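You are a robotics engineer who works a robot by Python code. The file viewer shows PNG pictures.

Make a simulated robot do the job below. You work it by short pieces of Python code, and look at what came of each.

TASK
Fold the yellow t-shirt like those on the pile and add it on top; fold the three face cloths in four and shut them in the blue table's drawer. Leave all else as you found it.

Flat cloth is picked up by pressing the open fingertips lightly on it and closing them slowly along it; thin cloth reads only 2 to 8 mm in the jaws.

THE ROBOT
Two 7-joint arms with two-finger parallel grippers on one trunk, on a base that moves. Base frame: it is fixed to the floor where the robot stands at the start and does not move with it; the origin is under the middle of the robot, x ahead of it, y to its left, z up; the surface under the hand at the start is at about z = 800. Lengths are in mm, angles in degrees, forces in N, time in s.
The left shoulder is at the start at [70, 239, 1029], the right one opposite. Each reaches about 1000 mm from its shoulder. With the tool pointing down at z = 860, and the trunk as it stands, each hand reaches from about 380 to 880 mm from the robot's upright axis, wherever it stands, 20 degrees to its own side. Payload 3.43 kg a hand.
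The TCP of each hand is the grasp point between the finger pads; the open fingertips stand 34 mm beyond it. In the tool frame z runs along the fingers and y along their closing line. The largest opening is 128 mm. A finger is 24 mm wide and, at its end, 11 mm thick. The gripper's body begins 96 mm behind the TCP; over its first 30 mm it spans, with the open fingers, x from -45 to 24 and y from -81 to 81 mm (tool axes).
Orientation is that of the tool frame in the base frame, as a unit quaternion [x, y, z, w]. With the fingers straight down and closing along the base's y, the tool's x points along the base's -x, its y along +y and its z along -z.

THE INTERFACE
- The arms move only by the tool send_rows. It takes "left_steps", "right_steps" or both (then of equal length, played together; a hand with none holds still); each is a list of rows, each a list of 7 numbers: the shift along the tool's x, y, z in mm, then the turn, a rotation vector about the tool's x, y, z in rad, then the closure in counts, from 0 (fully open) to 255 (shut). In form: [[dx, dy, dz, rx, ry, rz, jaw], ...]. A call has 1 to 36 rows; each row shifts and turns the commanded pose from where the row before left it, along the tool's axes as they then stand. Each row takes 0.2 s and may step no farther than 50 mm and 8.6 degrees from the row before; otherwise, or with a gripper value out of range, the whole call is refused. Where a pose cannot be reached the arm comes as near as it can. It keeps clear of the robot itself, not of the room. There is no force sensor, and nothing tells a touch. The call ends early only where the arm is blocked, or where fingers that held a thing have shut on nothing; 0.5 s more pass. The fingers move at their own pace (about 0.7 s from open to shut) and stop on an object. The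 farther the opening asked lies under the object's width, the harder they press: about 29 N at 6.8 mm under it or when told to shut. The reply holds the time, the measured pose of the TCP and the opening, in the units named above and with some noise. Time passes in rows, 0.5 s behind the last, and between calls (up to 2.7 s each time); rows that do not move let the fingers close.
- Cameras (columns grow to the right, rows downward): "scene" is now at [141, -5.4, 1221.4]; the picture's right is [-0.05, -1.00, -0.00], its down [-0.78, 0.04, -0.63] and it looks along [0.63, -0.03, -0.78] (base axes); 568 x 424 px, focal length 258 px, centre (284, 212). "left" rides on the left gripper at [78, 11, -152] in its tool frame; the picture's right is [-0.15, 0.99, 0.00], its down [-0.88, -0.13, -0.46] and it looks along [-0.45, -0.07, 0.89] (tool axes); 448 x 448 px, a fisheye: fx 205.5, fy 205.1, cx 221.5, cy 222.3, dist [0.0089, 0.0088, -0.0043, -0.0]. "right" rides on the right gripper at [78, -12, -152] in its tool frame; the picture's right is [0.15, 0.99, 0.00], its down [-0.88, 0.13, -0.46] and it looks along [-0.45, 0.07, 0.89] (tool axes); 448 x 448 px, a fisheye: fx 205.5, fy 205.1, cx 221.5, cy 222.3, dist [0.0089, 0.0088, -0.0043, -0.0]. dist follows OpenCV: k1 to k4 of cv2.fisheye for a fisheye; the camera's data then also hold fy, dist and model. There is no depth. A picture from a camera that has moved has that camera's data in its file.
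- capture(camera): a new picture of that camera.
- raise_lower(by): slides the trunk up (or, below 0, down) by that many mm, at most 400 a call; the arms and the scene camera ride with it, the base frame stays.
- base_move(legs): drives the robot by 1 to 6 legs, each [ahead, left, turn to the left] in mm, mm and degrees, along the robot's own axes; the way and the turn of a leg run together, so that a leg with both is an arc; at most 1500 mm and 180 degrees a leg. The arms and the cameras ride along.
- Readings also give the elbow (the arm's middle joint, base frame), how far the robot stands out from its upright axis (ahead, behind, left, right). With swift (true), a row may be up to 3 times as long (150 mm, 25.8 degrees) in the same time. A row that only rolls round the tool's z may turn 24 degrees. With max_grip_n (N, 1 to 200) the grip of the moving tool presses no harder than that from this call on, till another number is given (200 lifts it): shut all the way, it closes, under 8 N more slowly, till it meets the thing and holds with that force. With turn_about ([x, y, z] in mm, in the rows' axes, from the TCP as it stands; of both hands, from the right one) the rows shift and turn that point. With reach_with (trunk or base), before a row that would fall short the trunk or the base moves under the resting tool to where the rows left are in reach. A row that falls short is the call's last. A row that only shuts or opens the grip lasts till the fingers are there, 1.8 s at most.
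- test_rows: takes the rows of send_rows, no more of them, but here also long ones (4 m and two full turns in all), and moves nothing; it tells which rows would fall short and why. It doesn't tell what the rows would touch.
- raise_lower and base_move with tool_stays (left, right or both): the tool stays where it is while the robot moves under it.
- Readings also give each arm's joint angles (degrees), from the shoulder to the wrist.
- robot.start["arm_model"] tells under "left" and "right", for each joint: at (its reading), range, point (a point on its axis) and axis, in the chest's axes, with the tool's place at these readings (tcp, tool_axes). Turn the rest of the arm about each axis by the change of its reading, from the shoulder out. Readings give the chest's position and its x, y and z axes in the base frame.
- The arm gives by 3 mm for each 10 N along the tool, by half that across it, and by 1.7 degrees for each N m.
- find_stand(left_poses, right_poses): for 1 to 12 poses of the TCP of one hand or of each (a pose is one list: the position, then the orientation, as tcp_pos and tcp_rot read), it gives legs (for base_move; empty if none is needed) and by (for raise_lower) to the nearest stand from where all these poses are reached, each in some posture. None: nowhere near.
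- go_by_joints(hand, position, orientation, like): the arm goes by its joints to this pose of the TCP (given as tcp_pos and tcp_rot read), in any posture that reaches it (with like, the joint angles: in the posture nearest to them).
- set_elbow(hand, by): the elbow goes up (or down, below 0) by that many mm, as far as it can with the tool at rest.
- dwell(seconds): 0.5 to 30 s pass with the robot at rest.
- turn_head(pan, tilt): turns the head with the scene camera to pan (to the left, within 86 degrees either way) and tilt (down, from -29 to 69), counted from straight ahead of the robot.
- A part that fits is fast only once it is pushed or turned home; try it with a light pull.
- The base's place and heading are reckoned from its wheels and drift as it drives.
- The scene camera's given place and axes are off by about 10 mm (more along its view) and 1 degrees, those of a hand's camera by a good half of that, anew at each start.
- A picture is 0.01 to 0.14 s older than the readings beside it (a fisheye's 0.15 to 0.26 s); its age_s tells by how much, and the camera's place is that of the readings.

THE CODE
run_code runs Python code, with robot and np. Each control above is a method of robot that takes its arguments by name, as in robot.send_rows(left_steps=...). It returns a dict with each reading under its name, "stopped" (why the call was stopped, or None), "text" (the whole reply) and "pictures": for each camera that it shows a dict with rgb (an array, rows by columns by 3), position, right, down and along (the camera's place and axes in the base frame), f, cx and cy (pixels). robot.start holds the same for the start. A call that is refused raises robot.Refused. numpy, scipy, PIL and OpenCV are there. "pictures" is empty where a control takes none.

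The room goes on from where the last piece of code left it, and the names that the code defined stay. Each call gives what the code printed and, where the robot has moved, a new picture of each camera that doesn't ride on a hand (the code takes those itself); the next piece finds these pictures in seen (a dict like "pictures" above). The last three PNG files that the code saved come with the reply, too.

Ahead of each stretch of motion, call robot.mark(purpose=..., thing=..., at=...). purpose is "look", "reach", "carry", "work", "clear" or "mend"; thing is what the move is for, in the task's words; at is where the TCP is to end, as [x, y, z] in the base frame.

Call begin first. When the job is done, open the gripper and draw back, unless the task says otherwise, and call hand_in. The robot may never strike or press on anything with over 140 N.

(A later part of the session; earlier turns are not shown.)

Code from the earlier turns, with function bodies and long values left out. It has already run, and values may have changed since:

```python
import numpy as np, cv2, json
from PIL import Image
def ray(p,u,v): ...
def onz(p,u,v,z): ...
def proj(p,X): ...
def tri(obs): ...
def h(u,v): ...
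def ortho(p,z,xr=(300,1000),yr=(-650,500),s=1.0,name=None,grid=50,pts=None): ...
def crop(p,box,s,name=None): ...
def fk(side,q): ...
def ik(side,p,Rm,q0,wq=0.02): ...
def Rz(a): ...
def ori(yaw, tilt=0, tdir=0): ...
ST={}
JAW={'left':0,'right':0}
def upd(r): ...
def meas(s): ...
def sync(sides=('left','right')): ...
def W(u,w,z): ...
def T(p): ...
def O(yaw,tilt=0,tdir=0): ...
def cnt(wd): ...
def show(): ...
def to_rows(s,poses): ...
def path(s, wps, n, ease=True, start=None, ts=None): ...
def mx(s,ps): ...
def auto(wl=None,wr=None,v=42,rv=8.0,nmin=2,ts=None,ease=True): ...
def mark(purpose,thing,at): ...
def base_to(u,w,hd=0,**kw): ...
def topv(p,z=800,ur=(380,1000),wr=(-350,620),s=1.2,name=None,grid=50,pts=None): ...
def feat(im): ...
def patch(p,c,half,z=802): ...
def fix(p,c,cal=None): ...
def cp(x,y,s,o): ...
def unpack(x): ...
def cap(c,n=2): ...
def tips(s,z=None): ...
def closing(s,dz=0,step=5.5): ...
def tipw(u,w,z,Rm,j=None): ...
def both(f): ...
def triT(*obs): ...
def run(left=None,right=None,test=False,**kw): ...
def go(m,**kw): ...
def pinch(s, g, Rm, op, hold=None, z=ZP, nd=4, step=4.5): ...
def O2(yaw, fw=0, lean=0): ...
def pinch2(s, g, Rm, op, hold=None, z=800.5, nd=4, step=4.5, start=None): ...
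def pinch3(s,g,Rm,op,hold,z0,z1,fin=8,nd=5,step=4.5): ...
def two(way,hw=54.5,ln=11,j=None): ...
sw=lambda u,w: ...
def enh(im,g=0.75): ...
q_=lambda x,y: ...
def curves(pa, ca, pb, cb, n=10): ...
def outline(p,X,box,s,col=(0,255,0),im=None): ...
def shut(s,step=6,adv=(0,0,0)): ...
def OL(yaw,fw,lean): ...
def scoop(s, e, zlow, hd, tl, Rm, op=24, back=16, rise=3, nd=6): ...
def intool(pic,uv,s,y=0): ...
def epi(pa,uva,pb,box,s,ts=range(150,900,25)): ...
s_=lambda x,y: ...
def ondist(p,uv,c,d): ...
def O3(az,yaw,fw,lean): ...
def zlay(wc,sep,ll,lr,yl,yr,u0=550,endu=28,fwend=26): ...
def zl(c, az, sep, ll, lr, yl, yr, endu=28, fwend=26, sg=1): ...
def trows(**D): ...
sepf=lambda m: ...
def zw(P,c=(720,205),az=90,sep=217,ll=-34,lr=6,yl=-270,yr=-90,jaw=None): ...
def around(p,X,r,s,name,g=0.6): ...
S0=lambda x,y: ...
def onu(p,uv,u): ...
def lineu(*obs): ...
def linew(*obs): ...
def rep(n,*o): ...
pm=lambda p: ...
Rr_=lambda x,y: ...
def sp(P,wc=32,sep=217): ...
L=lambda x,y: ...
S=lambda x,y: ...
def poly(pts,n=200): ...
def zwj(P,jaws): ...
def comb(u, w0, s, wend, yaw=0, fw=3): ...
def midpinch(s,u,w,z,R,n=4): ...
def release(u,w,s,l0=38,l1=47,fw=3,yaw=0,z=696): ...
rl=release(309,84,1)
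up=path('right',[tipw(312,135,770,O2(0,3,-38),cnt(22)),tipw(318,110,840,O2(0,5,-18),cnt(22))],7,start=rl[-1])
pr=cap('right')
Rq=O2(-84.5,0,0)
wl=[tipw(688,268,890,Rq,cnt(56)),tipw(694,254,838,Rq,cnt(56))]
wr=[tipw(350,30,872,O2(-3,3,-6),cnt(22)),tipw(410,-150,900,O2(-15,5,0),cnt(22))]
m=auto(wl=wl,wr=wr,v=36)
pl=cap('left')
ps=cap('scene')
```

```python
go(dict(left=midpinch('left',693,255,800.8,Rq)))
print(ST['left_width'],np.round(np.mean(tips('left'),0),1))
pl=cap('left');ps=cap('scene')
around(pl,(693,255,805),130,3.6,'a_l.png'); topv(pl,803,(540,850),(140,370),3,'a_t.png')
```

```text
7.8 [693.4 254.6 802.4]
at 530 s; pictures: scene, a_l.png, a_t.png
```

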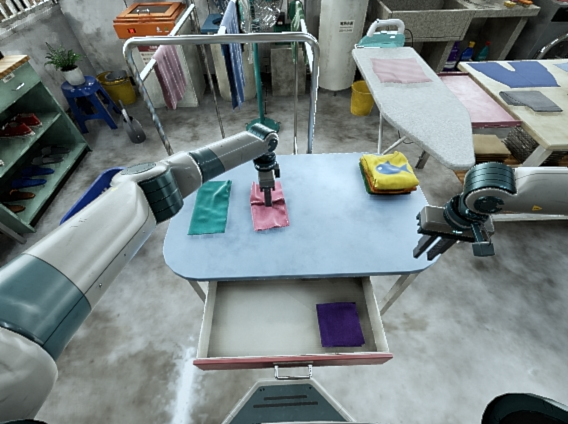

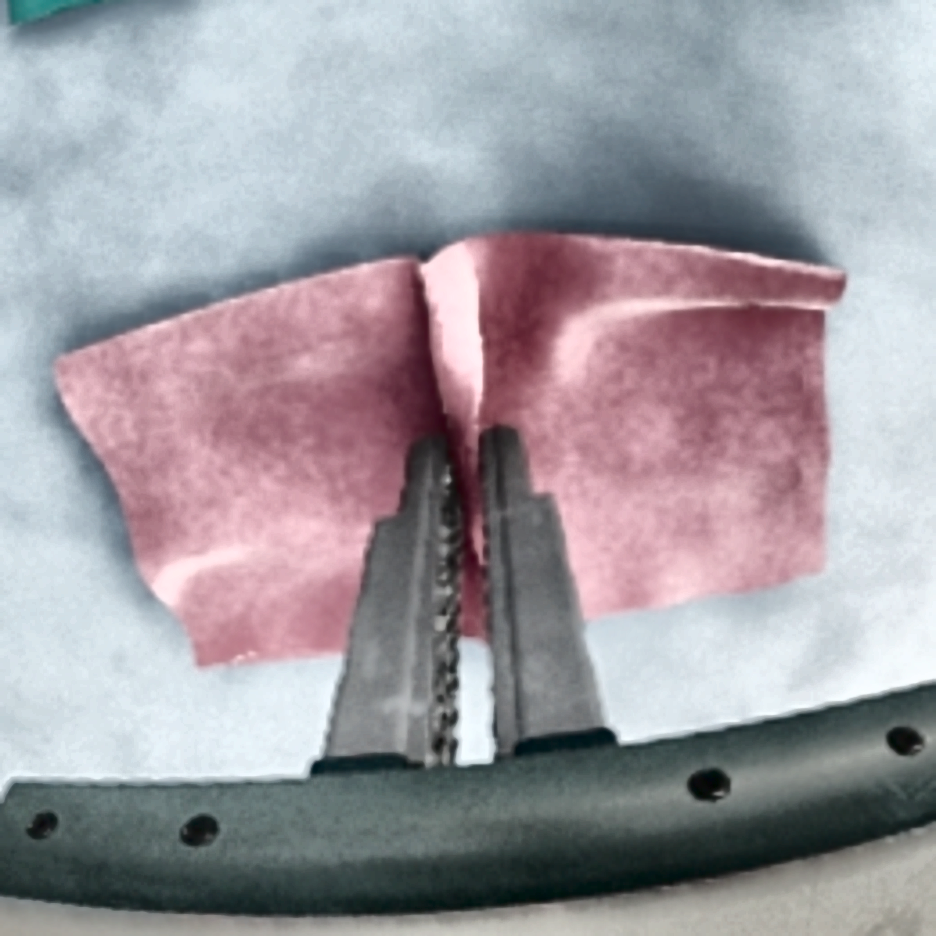

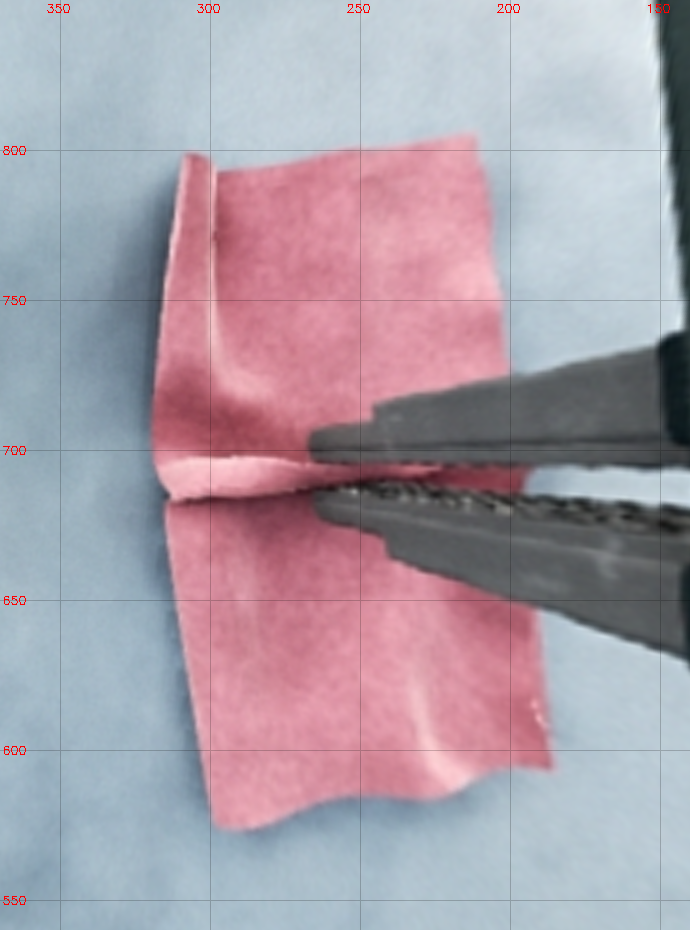

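```python
mark('work','fold the pink face cloth in four',tipw(680,258,935,Rq)[0])
m=auto(wl=[tipw(693,255,850,Rq),tipw(690,256,900,Rq),tipw(672,262,940,Rq)],v=16); print(len(m['left'])); go(m)
print(ST['left_width'])
pl=cap('left');ps=cap('scene');pr=cap('right')
around(pl,(672,262,900),110,4,'a_l.png'); around(ps,(672,262,880),40,11,'a_s.png')
try: around(pr,(672,262,880),45,10,'a_r.png')
except Exception as ex: print(ex)
```

```text
12
3.4
at 534 s; pictures: scene, a_l.png, a_s.png, a_r.png
```

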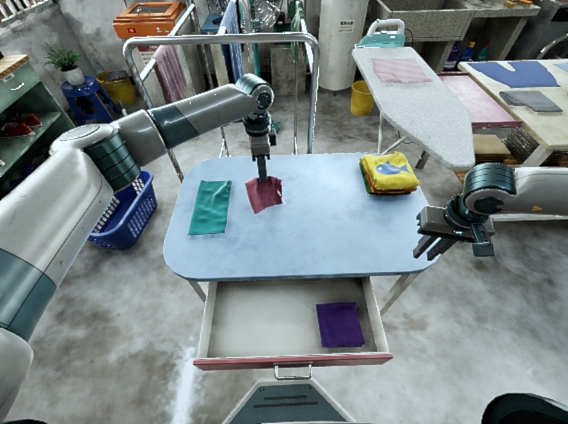

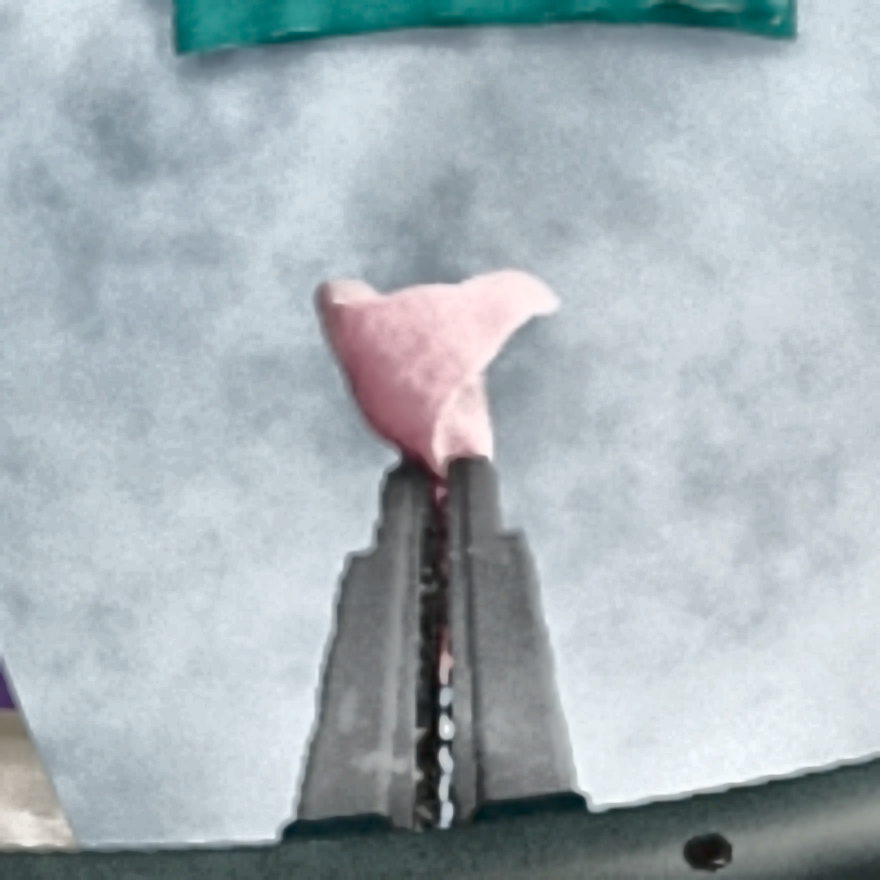

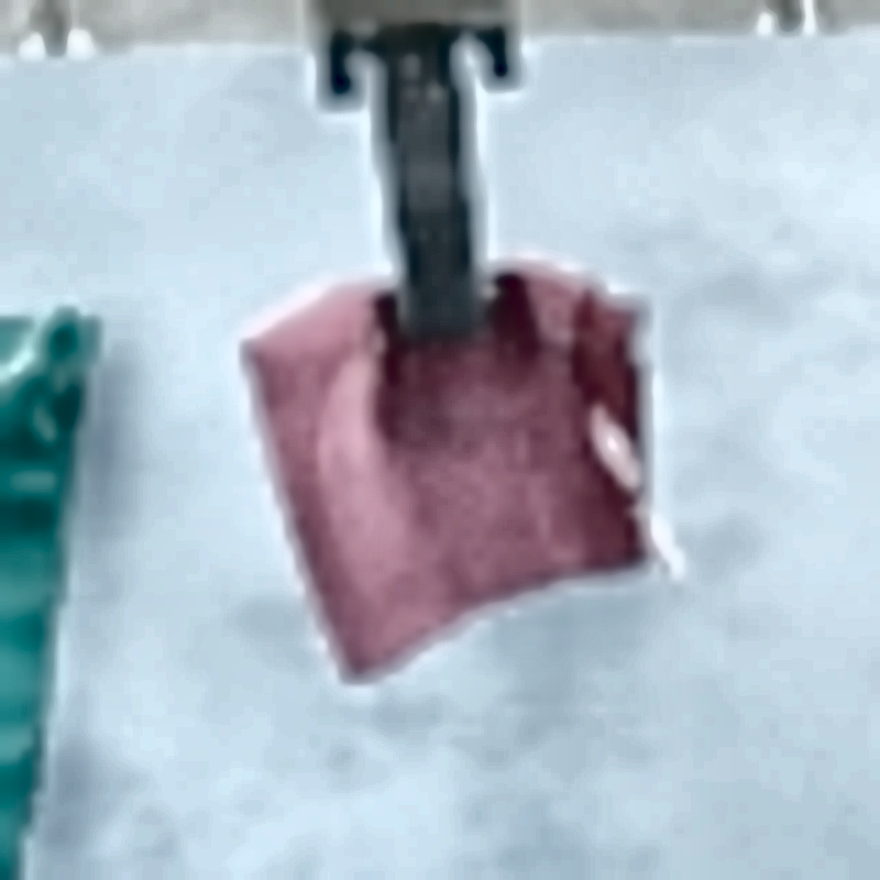

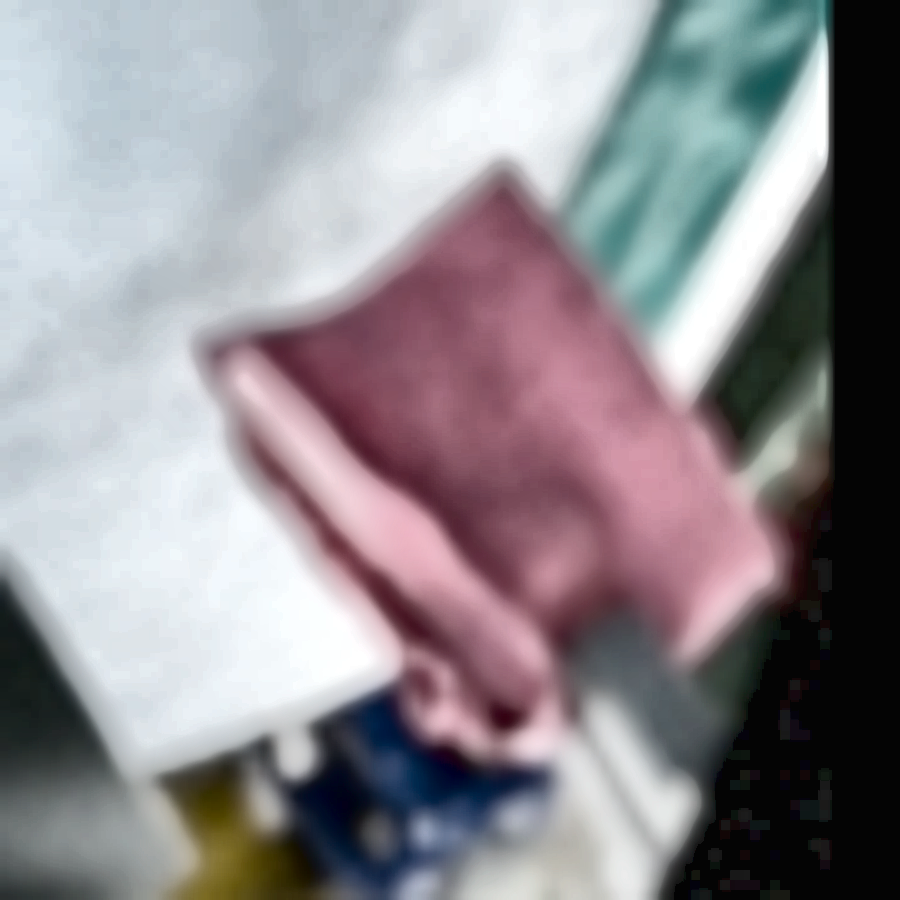

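```python
def vview(p,X,half=100,N=900,name='v.png',g=0.7):
    # upright virtual pinhole view aimed at X (table frame)
    o=np.array(p['position']); Xb=W(*X); f=Xb-o; D=np.linalg.norm(f); f/=D
    r=np.cross(f,[0,0,1.]); r/=np.linalg.norm(r); d=np.cross(f,r)
    a=np.linspace(-half,half,61); A,B=np.meshgrid(a,a)
    uv=np.array([proj(p,Xb+r*x+d*y) for x,y in zip(A.ravel(),B.ravel())]).reshape(61,61,2).astype(np.float32)
    uv=cv2.resize(uv,(N,N),interpolation=cv2.INTER_LINEAR)
    im=cv2.remap(np.asarray(p['rgb']).astype(np.uint8),uv[...,0],uv[...,1],cv2.INTER_LANCZOS4)
    enh(Image.fromarray((255*(im/255.)**g).astype(np.uint8))).save(name)
import cv2
pr=cap('right',8); ps=cap('scene',8); pl=cap('left',4)
vview(pr,(672,262,890),110,name='a_r.png'); vview(ps,(672,262,890),110,name='a_s.png')
print(T(pr['position']))
```

```text
[ 319.2464788  -138.99704107 1074.00471824]
at 534 s; pictures: a_r.png, a_s.png
```

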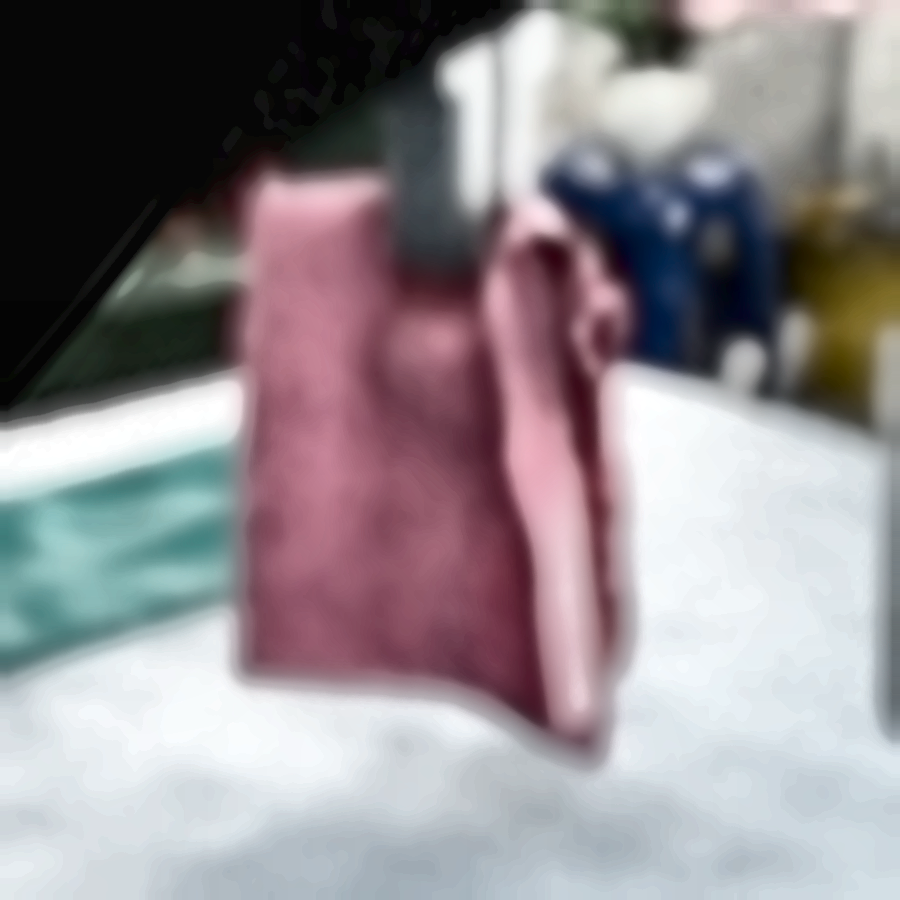

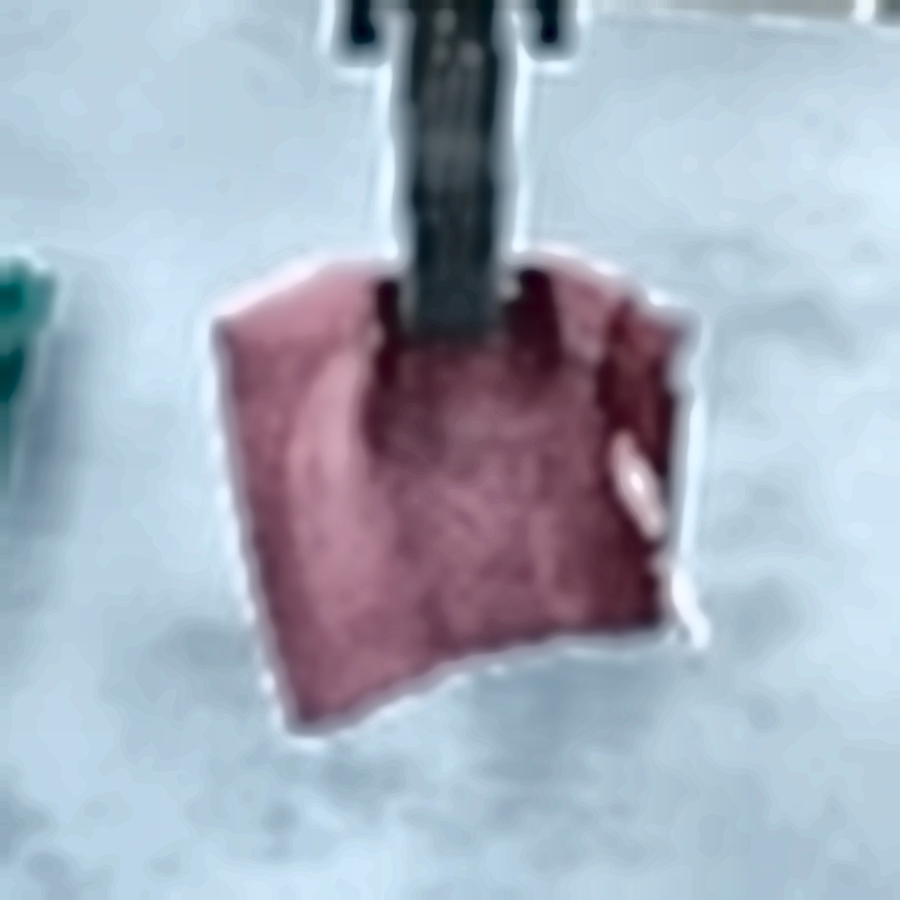

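```python
wl=[tipw(560,350,945,O2(-55,1,0)),tipw(420,465,935,O2(-20,2,0)),tipw(325,512,890,O2(-3,3,0)),tipw(311,512,828,O2(0,3,0))]
m=auto(wl=wl,v=26,rv=6); print(len(m['left']))
mark('carry','pink face cloth into the drawer',tipw(309,145,697,O2(0,3,30))[0])
go(m); print(ST['left_width'])
pl=cap('left');ps=cap('scene',4)
around(pl,(309,505,770),130,3.6,'a_l.png'); vview(ps,(309,500,770),130,name='a_s.png')
```

```text
26
3.4
at 541 s; pictures: scene, a_l.png, a_s.png
```

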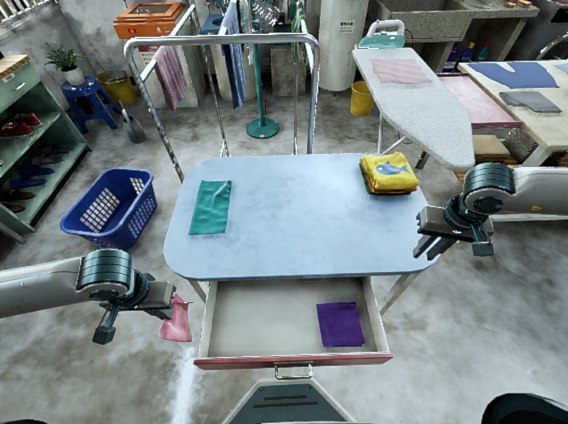

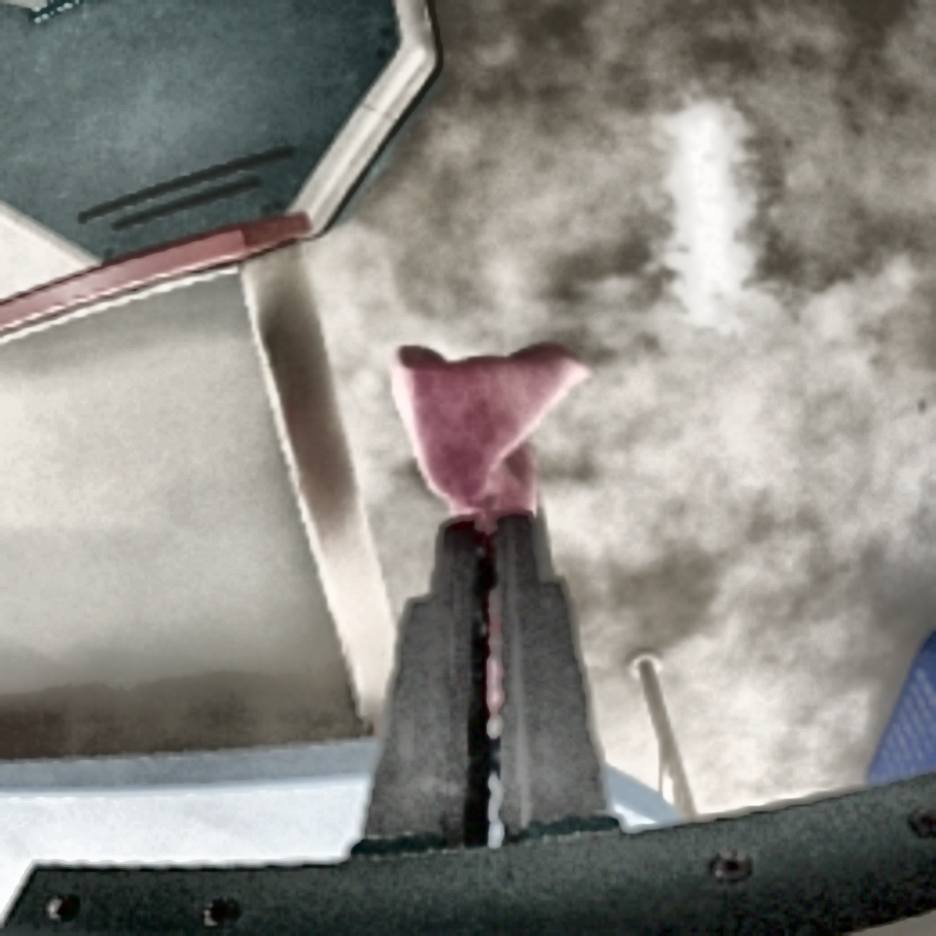

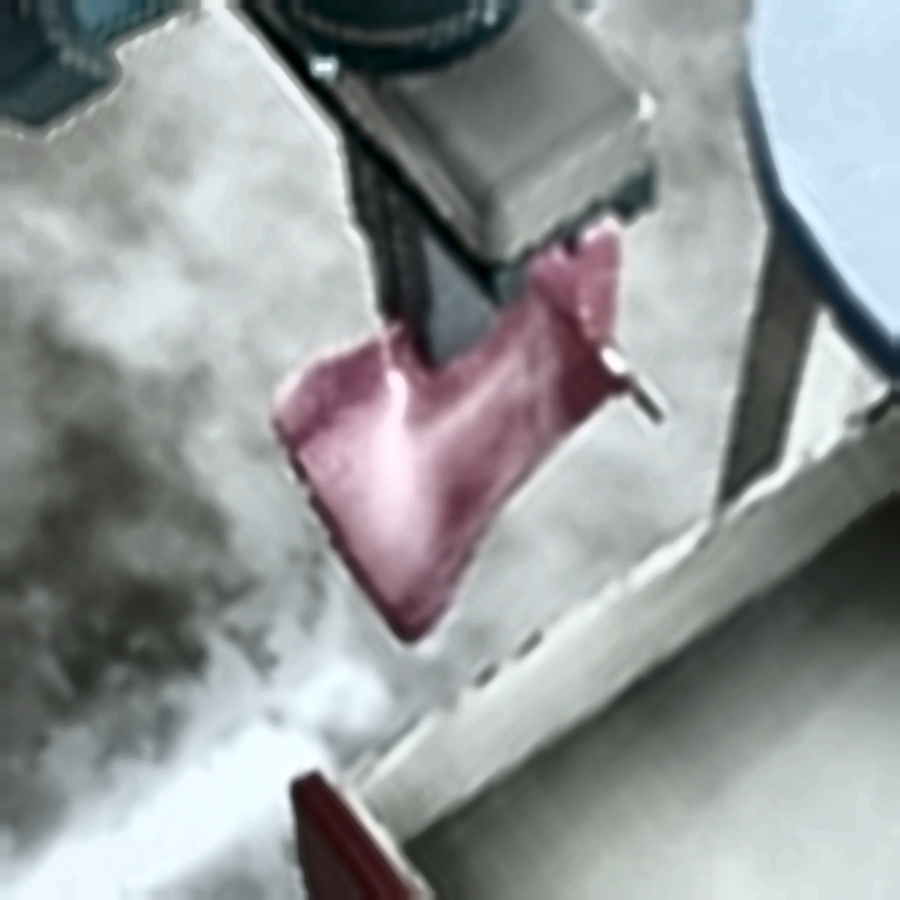

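```python
for wend,l0,l1,fw in[(162,38,47,3),(162,34,42,3),(165,32,38,3),(165,38,47,10),(165,38,47,-4),(165,28,34,3)]:
    cb=comb(309,434,-1,290,fw=fw); cb[0]=tipw(310,495,798,O2(0,fw,0)); cb+=[tipw(309,wend,697,O2(0,fw,l0))]
    a=path('left',cb,22); rl=release(309,wend,-1,l0,l1,fw)
    up=path('left',[tipw(315,wend-40,770,O2(0,fw,l1-12),cnt(22)),tipw(330,wend+20,850,O2(-10,5,10),cnt(22))],7,start=rl[-1])
    print(wend,l0,l1,fw,trows(left=a+rl+up)[:150])
```

```text
162 38 47 3 left hand would fall short: row 23, 24, 27, 28, 29 (row 23: the arm would meet the robot's body; short by 4.0 mm and 3.0 degrees; another posture of t
162 34 42 3 left hand would fall short: row 24, 27, 28, 29 (row 24: the arm would meet the robot's body; short by 3.0 mm and 4.0 degrees; another posture of the a
165 32 38 3 left hand would fall short: row 27, 28, 29 (row 27: the arm would meet the robot's body; short by 5.0 mm and 0.0 degrees; another posture of the arm r
165 38 47 10 left hand would fall short: row 23, 24, 27, 28, 29 (row 23: the arm would meet the robot's body; short by 4.0 mm and 4.0 degrees; another posture of t
165 38 47 -4 left hand would fall short: row 24, 26, 27, 28, 29 (row 24: the arm would meet the robot's body; short by 4.0 mm and 5.0 degrees; another posture of t
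165 28 34 3 left hand would fall short: row 29 (row 29: the arm would meet the robot's body; short by 6.0 mm and 0.0 degrees; another posture of the arm reaches t
at 541 s; pictures: scene
```

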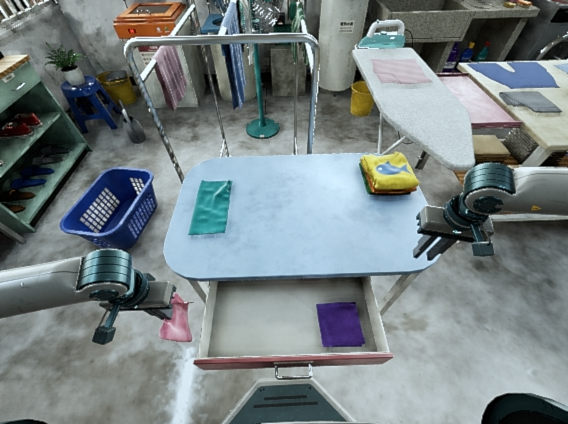

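```python
print(T(ST['left_elbow']),ST['left_joint angles'])
for wend,l0,l1,fw,yaw in[(180,34,40,3,0),(190,36,44,3,0),(200,38,47,3,0),(180,30,36,3,0),(170,30,36,15,0),(170,30,36,-10,0)]:
    cb=comb(309,434,-1,290,fw=fw); cb[0]=tipw(310,495,798,O2(0,fw,0)); cb+=[tipw(309,wend,697,O2(0,fw,l0))]
    a=path('left',cb,22); rl=release(309,wend,-1,l0,l1,fw)
    up=path('left',[tipw(315,wend-25,770,O2(0,fw,l1-20),cnt(22)),tipw(330,wend+40,850,O2(-10,5,0),cnt(22))],7,start=rl[-1])
    print(wend,l0,l1,fw,trows(left=a+rl+up)[:150])
```

```text
[ 190.61571223  830.90953193 1149.        ] [47.1, 63.0, -82.7, 139.1, 50.5, -83.4, 76.9]
180 34 40 3 left hand would fall short: row 28, 29 (row 28: the arm would meet the robot's body; short by 12.0 mm and 0.0 degrees; another posture of the arm reac
190 36 44 3 left hand would fall short: row 26, 27, 28, 29, 30 (row 26: the arm would meet the robot's body; short by 3.0 mm and 0.0 degrees; another posture of t
200 38 47 3 left hand would fall short: row 26, 27, 28, 29, 30 (row 26: the arm would meet the robot's body; short by 3.0 mm and 0.0 degrees; another posture of t
180 30 36 3 OK
170 30 36 15 left hand would fall short: row 28, 29 (row 28: the arm would meet the robot's body; short by 13.0 mm and 0.0 degrees; another posture of the arm reac
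170 30 36 -10 left hand would fall short: row 29 (row 29: the arm would meet the robot's body; short by 9.0 mm and 0.0 degrees; another posture of the arm reaches t
at 541 s; pictures: scene
```

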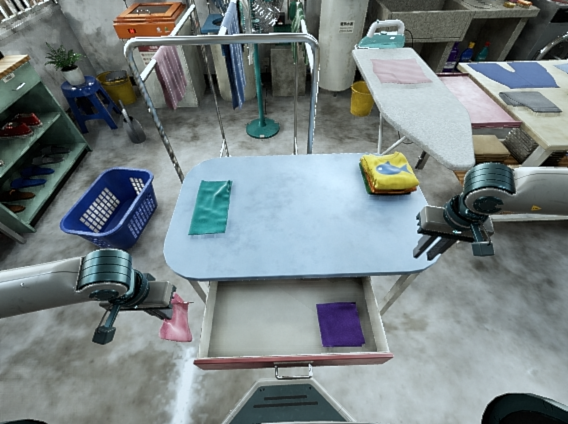

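```python
x,y,a=ST['robot x, y, heading']; print(T([x,y,0]),a)
mark('carry','pink face cloth into the drawer',tipw(309,160,697,O2(0,3,38))[0])
r=base_to(-44,112,tool_stays='left'); print(r['stopped'],ST['robot x, y, heading'],ST['left_width'],np.round(np.mean(tips('left'),0),1),JAW)
ps=cap('scene',4); pl=cap('left')
topv(ps,761,(150,480),(-120,560),1.4,'a_s.png'); topv(pl,761,(150,480),(300,600),2.8,'a_l.png')
for wend,l0,l1,fw in[(160,38,47,3)]:
    cb=comb(309,434,-1,290,fw=fw); cb[0]=tipw(310,495,798,O2(0,fw,0)); cb+=[tipw(309,wend,697,O2(0,fw,l0))]
    a=path('left',cb,22); rl=release(309,wend,-1,l0,l1,fw)
    up=path('left',[tipw(315,wend-40,770,O2(0,fw,l1-12),cnt(22)),tipw(330,wend+20,850,O2(-10,5,10),cnt(22))],7,start=rl[-1])
    print(wend,l0,l1,fw,trows(left=a+rl+up)[:150])
```

```text
[-43.57937925 223.98457024   0.        ] -21.8
None [-1.1, 121.4, -22.1] 3.4 [310.9 514.7 826. ] {'left': 255, 'right': 211}
160 38 47 3 OK
at 545 s; pictures: scene, a_s.png, a_l.png
```

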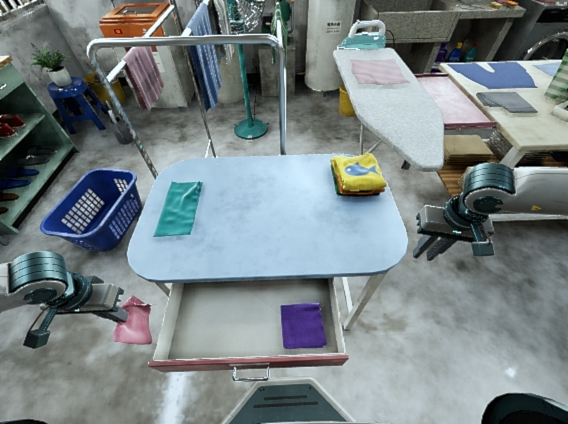

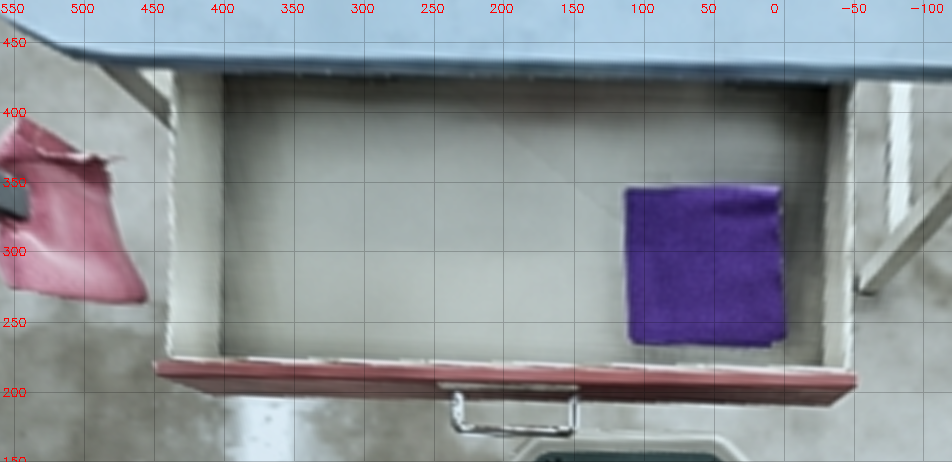

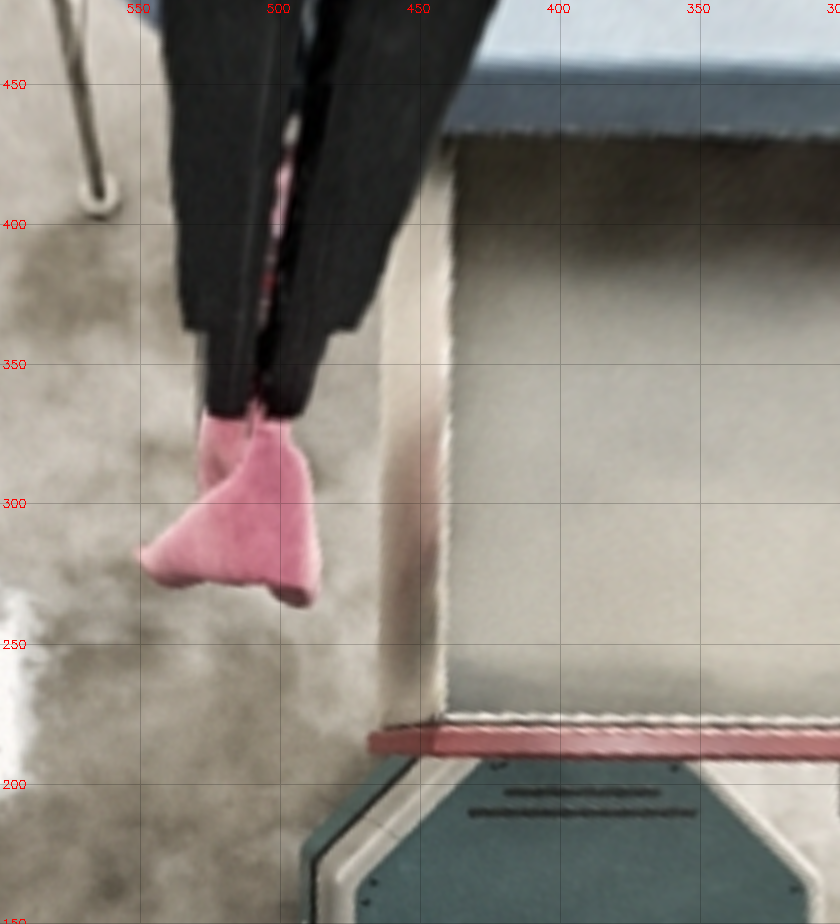

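```python
cb=comb(316,439,-1,295); cb[0]=tipw(314,500,798,O2(0,3,0)); cb+=[tipw(314,166,696,O2(0,3,38))]
m=auto(wl=cb,v=16); print(len(m['left'])); go(m)
print(ST['left_width'],np.round(np.mean(tips('left'),0),1))
pl=cap('left');ps=cap('scene',4)
around(pl,(314,210,690),120,4,'a_l.png'); around(ps,(314,200,690),55,8,'a_s.png')
topv(pl,684,(190,450),(80,380),3,'a_t.png')
```

```text
31
3.4 [313.7 165.2 695.7]
at 552 s; pictures: scene, a_l.png, a_s.png, a_t.png
```

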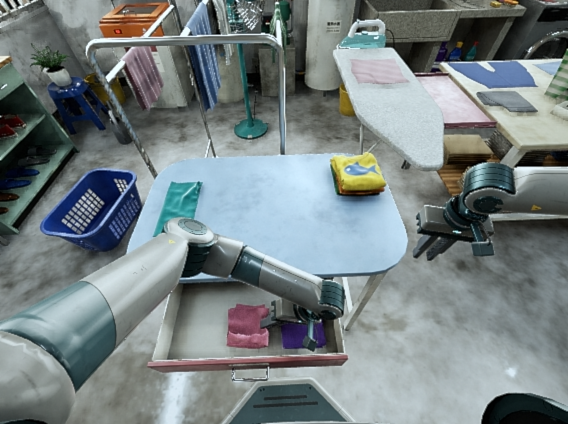

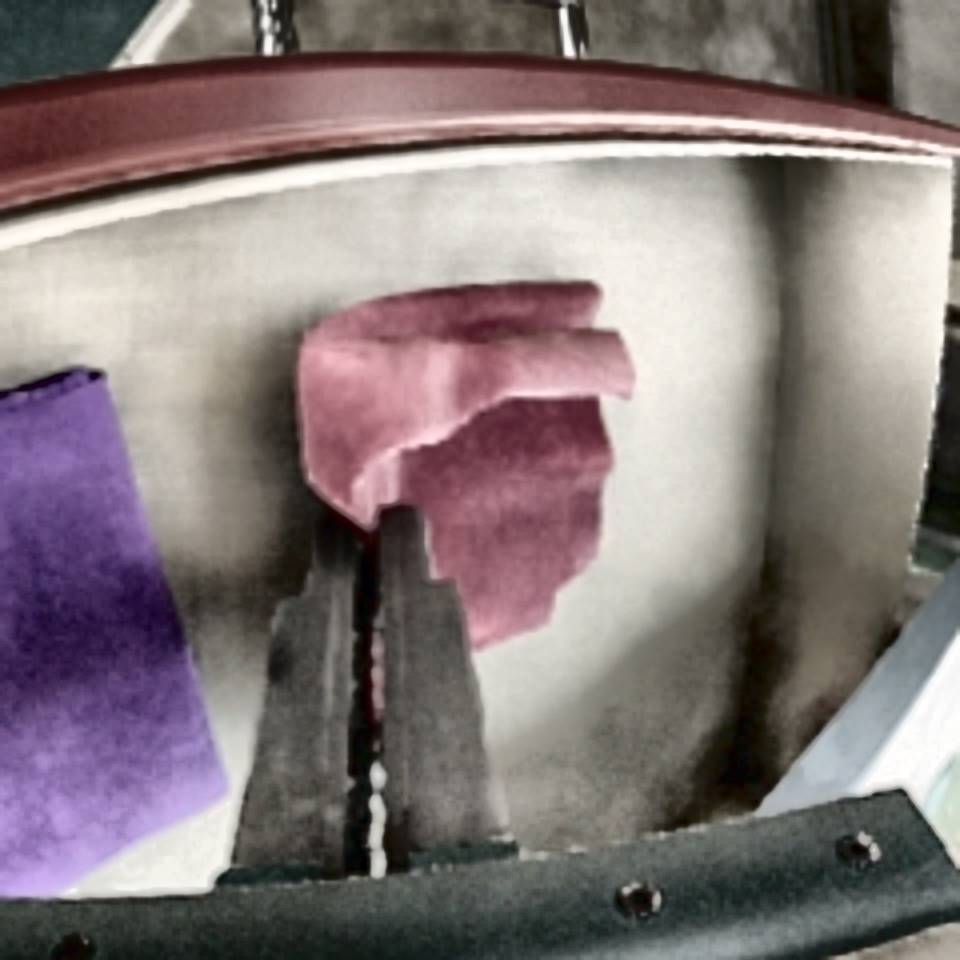

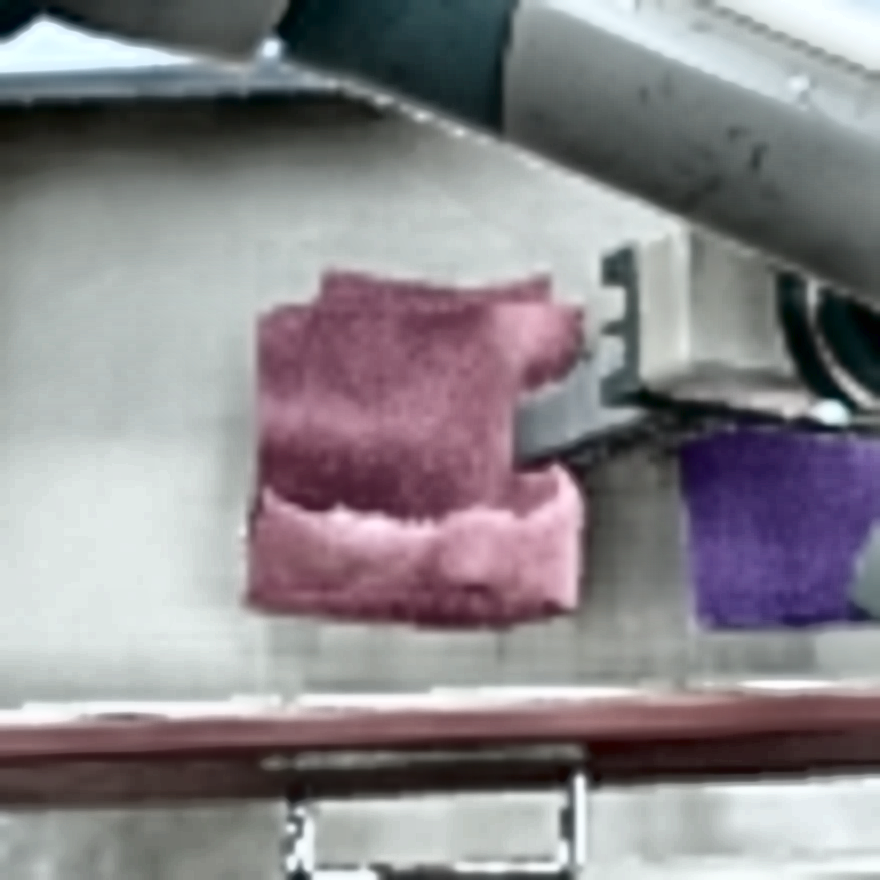

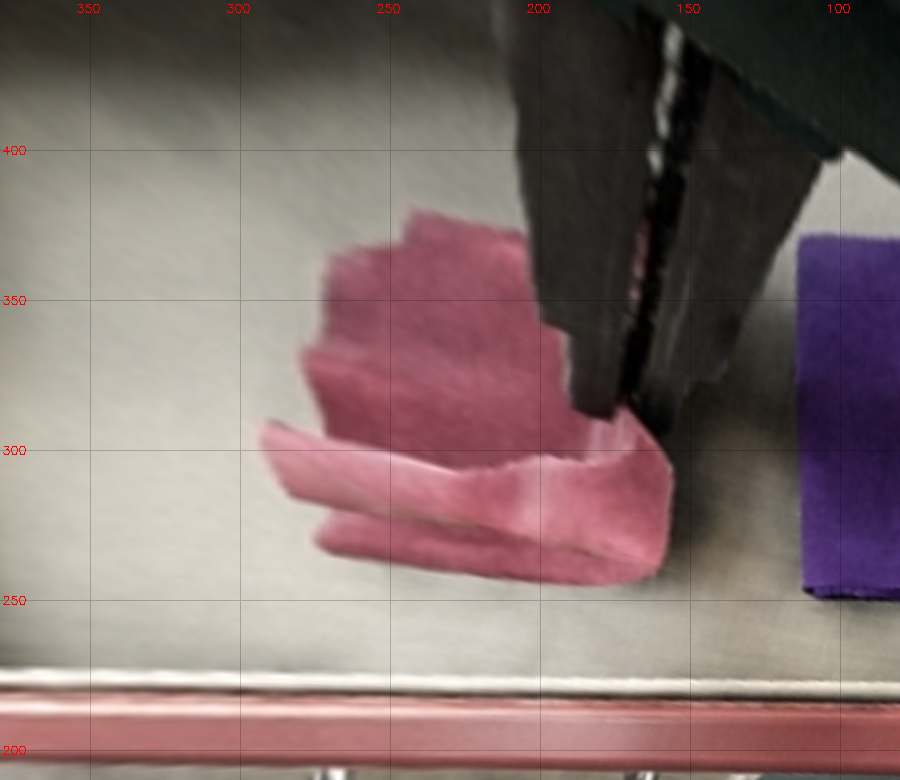

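```python
rl=release(314,166,-1,38,47,3)
up=path('left',[tipw(318,128,760,O2(0,3,36),cnt(22)),tipw(322,175,800,O2(-8,4,14),cnt(16))],6,start=rl[-1])
m=dict(left=rl+up); print(mx('left',m['left']),trows(**m))
mark('clear','pink face cloth',up[-1][0])
go(m)
pl=cap('left');ps=cap('scene',4)
o_l=around(pl,(314,210,690),85,5.5,'a_l.png'); o_s=around(ps,(314,200,690),45,10,'a_s.png')
topv(pl,684,(190,450),(80,380),3,'a_t.png')
```

```text
(np.float64(28.02511764236259), np.float64(8.150358387706632)) OK
at 556 s; pictures: scene, a_l.png, a_s.png, a_t.png
```

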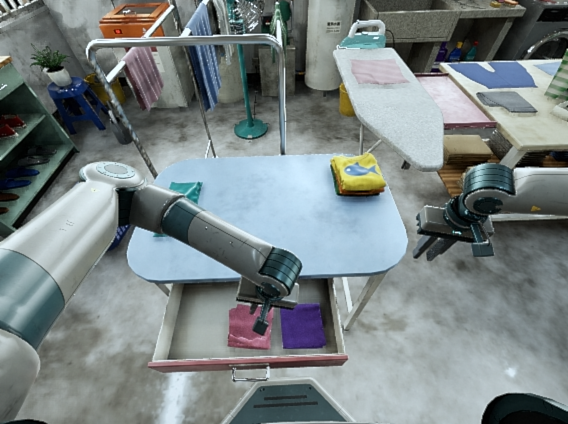

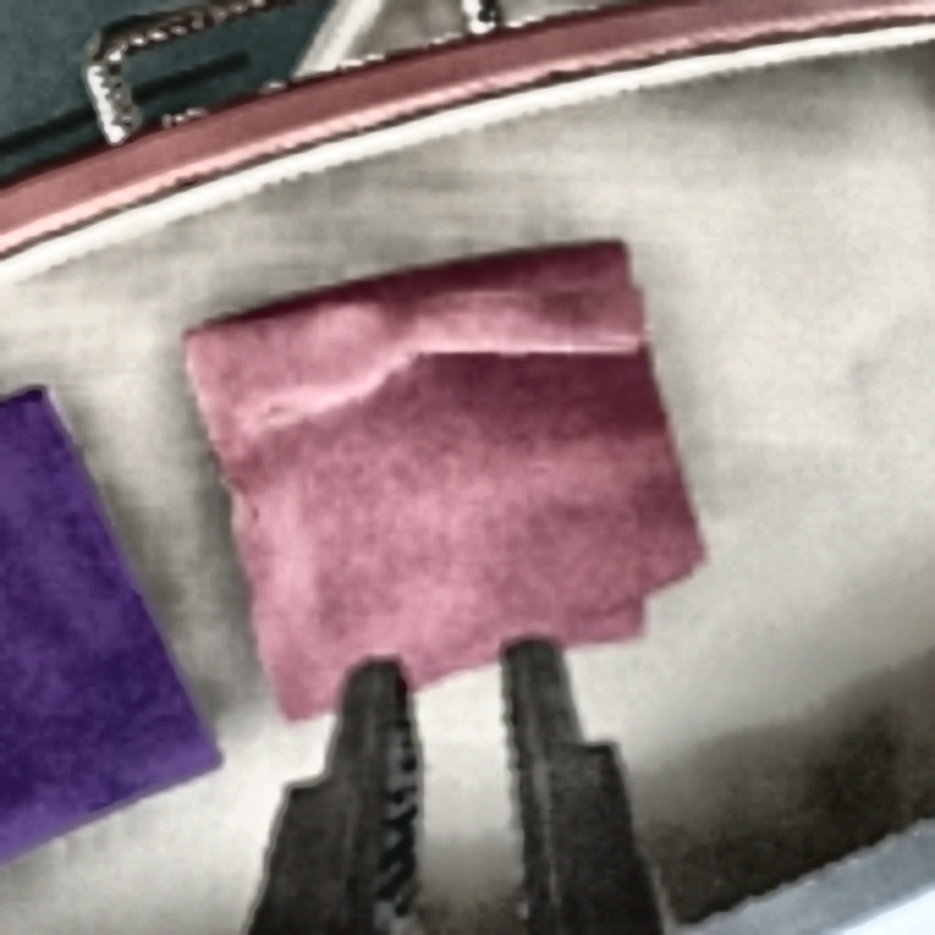

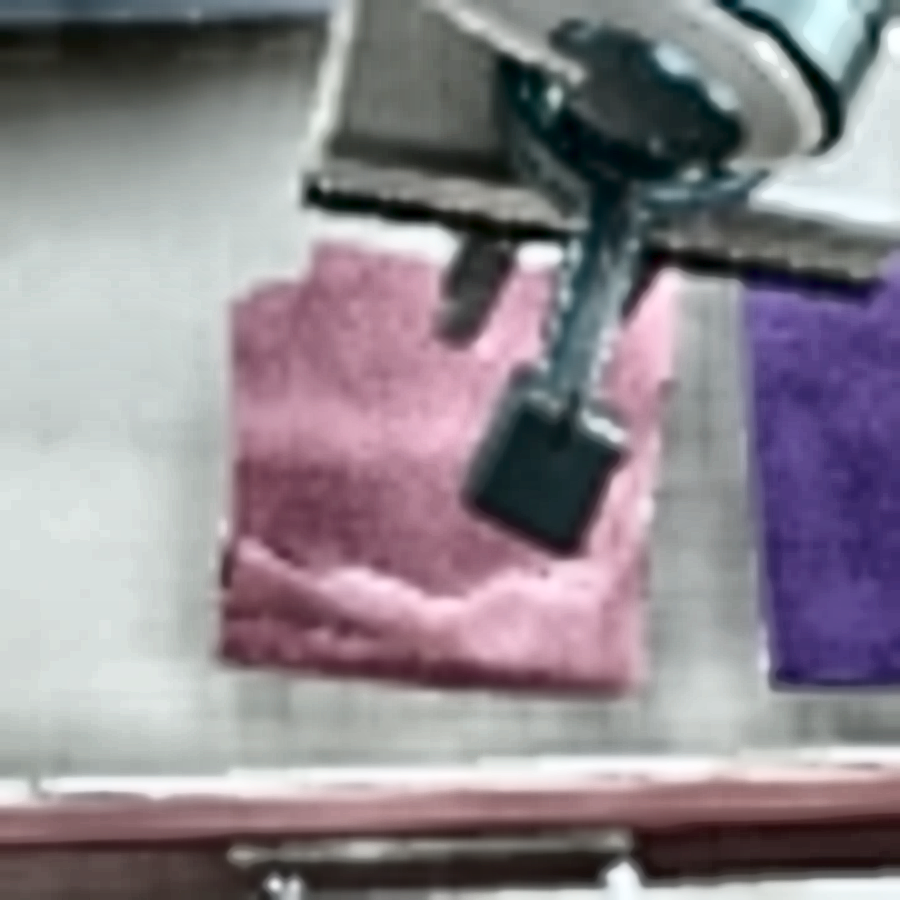

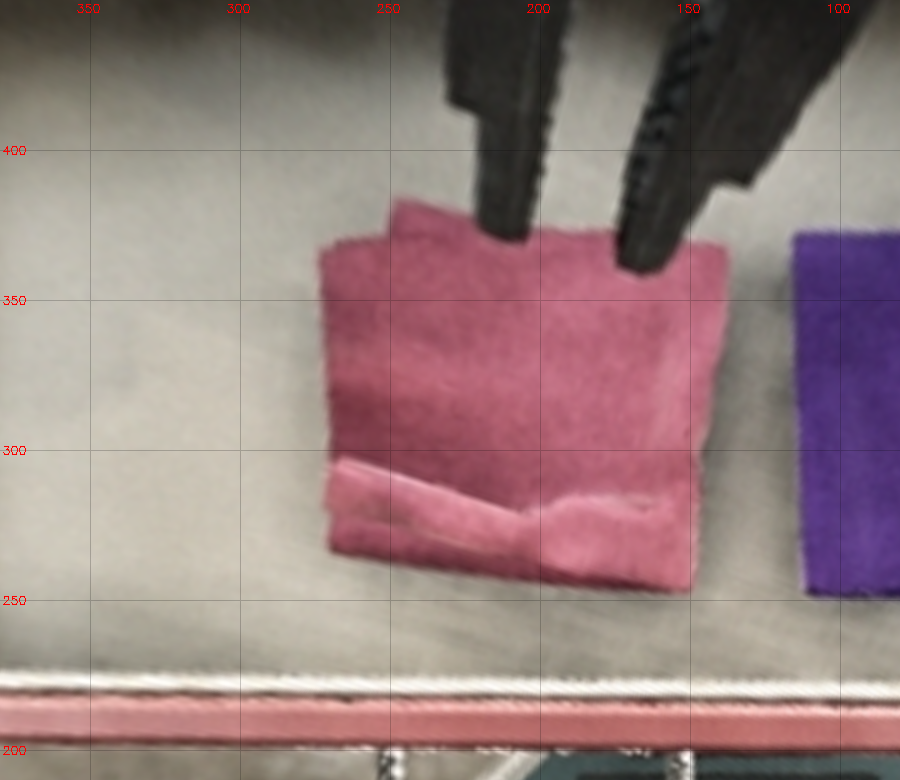

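```python
pr=cap('right',8); pl=cap('left',6)
o_r=around(pr,(310,205,690),35,13,'a_r.png'); o_l=around(pl,(290,210,690),60,8,'a_l.png')
print(T(pr['position']),T(pl['position']),T(ps['position']),o_r,o_l,o_s)
print(triT((pl,cp(640,342,5.5,(o_l[0]-25,o_l[1]))),(ps,cp(243,545,10,o_s))) if False else '')
```

```text
[ 317.35037501 -249.89223821 1073.80547802] [225.09031026 153.27772331 981.50348472] [  93.07336565  105.72076586 1496.29516382] (377, 77) (158, 96) (206, 280)
at 556 s; pictures: a_r.png, a_l.png
```

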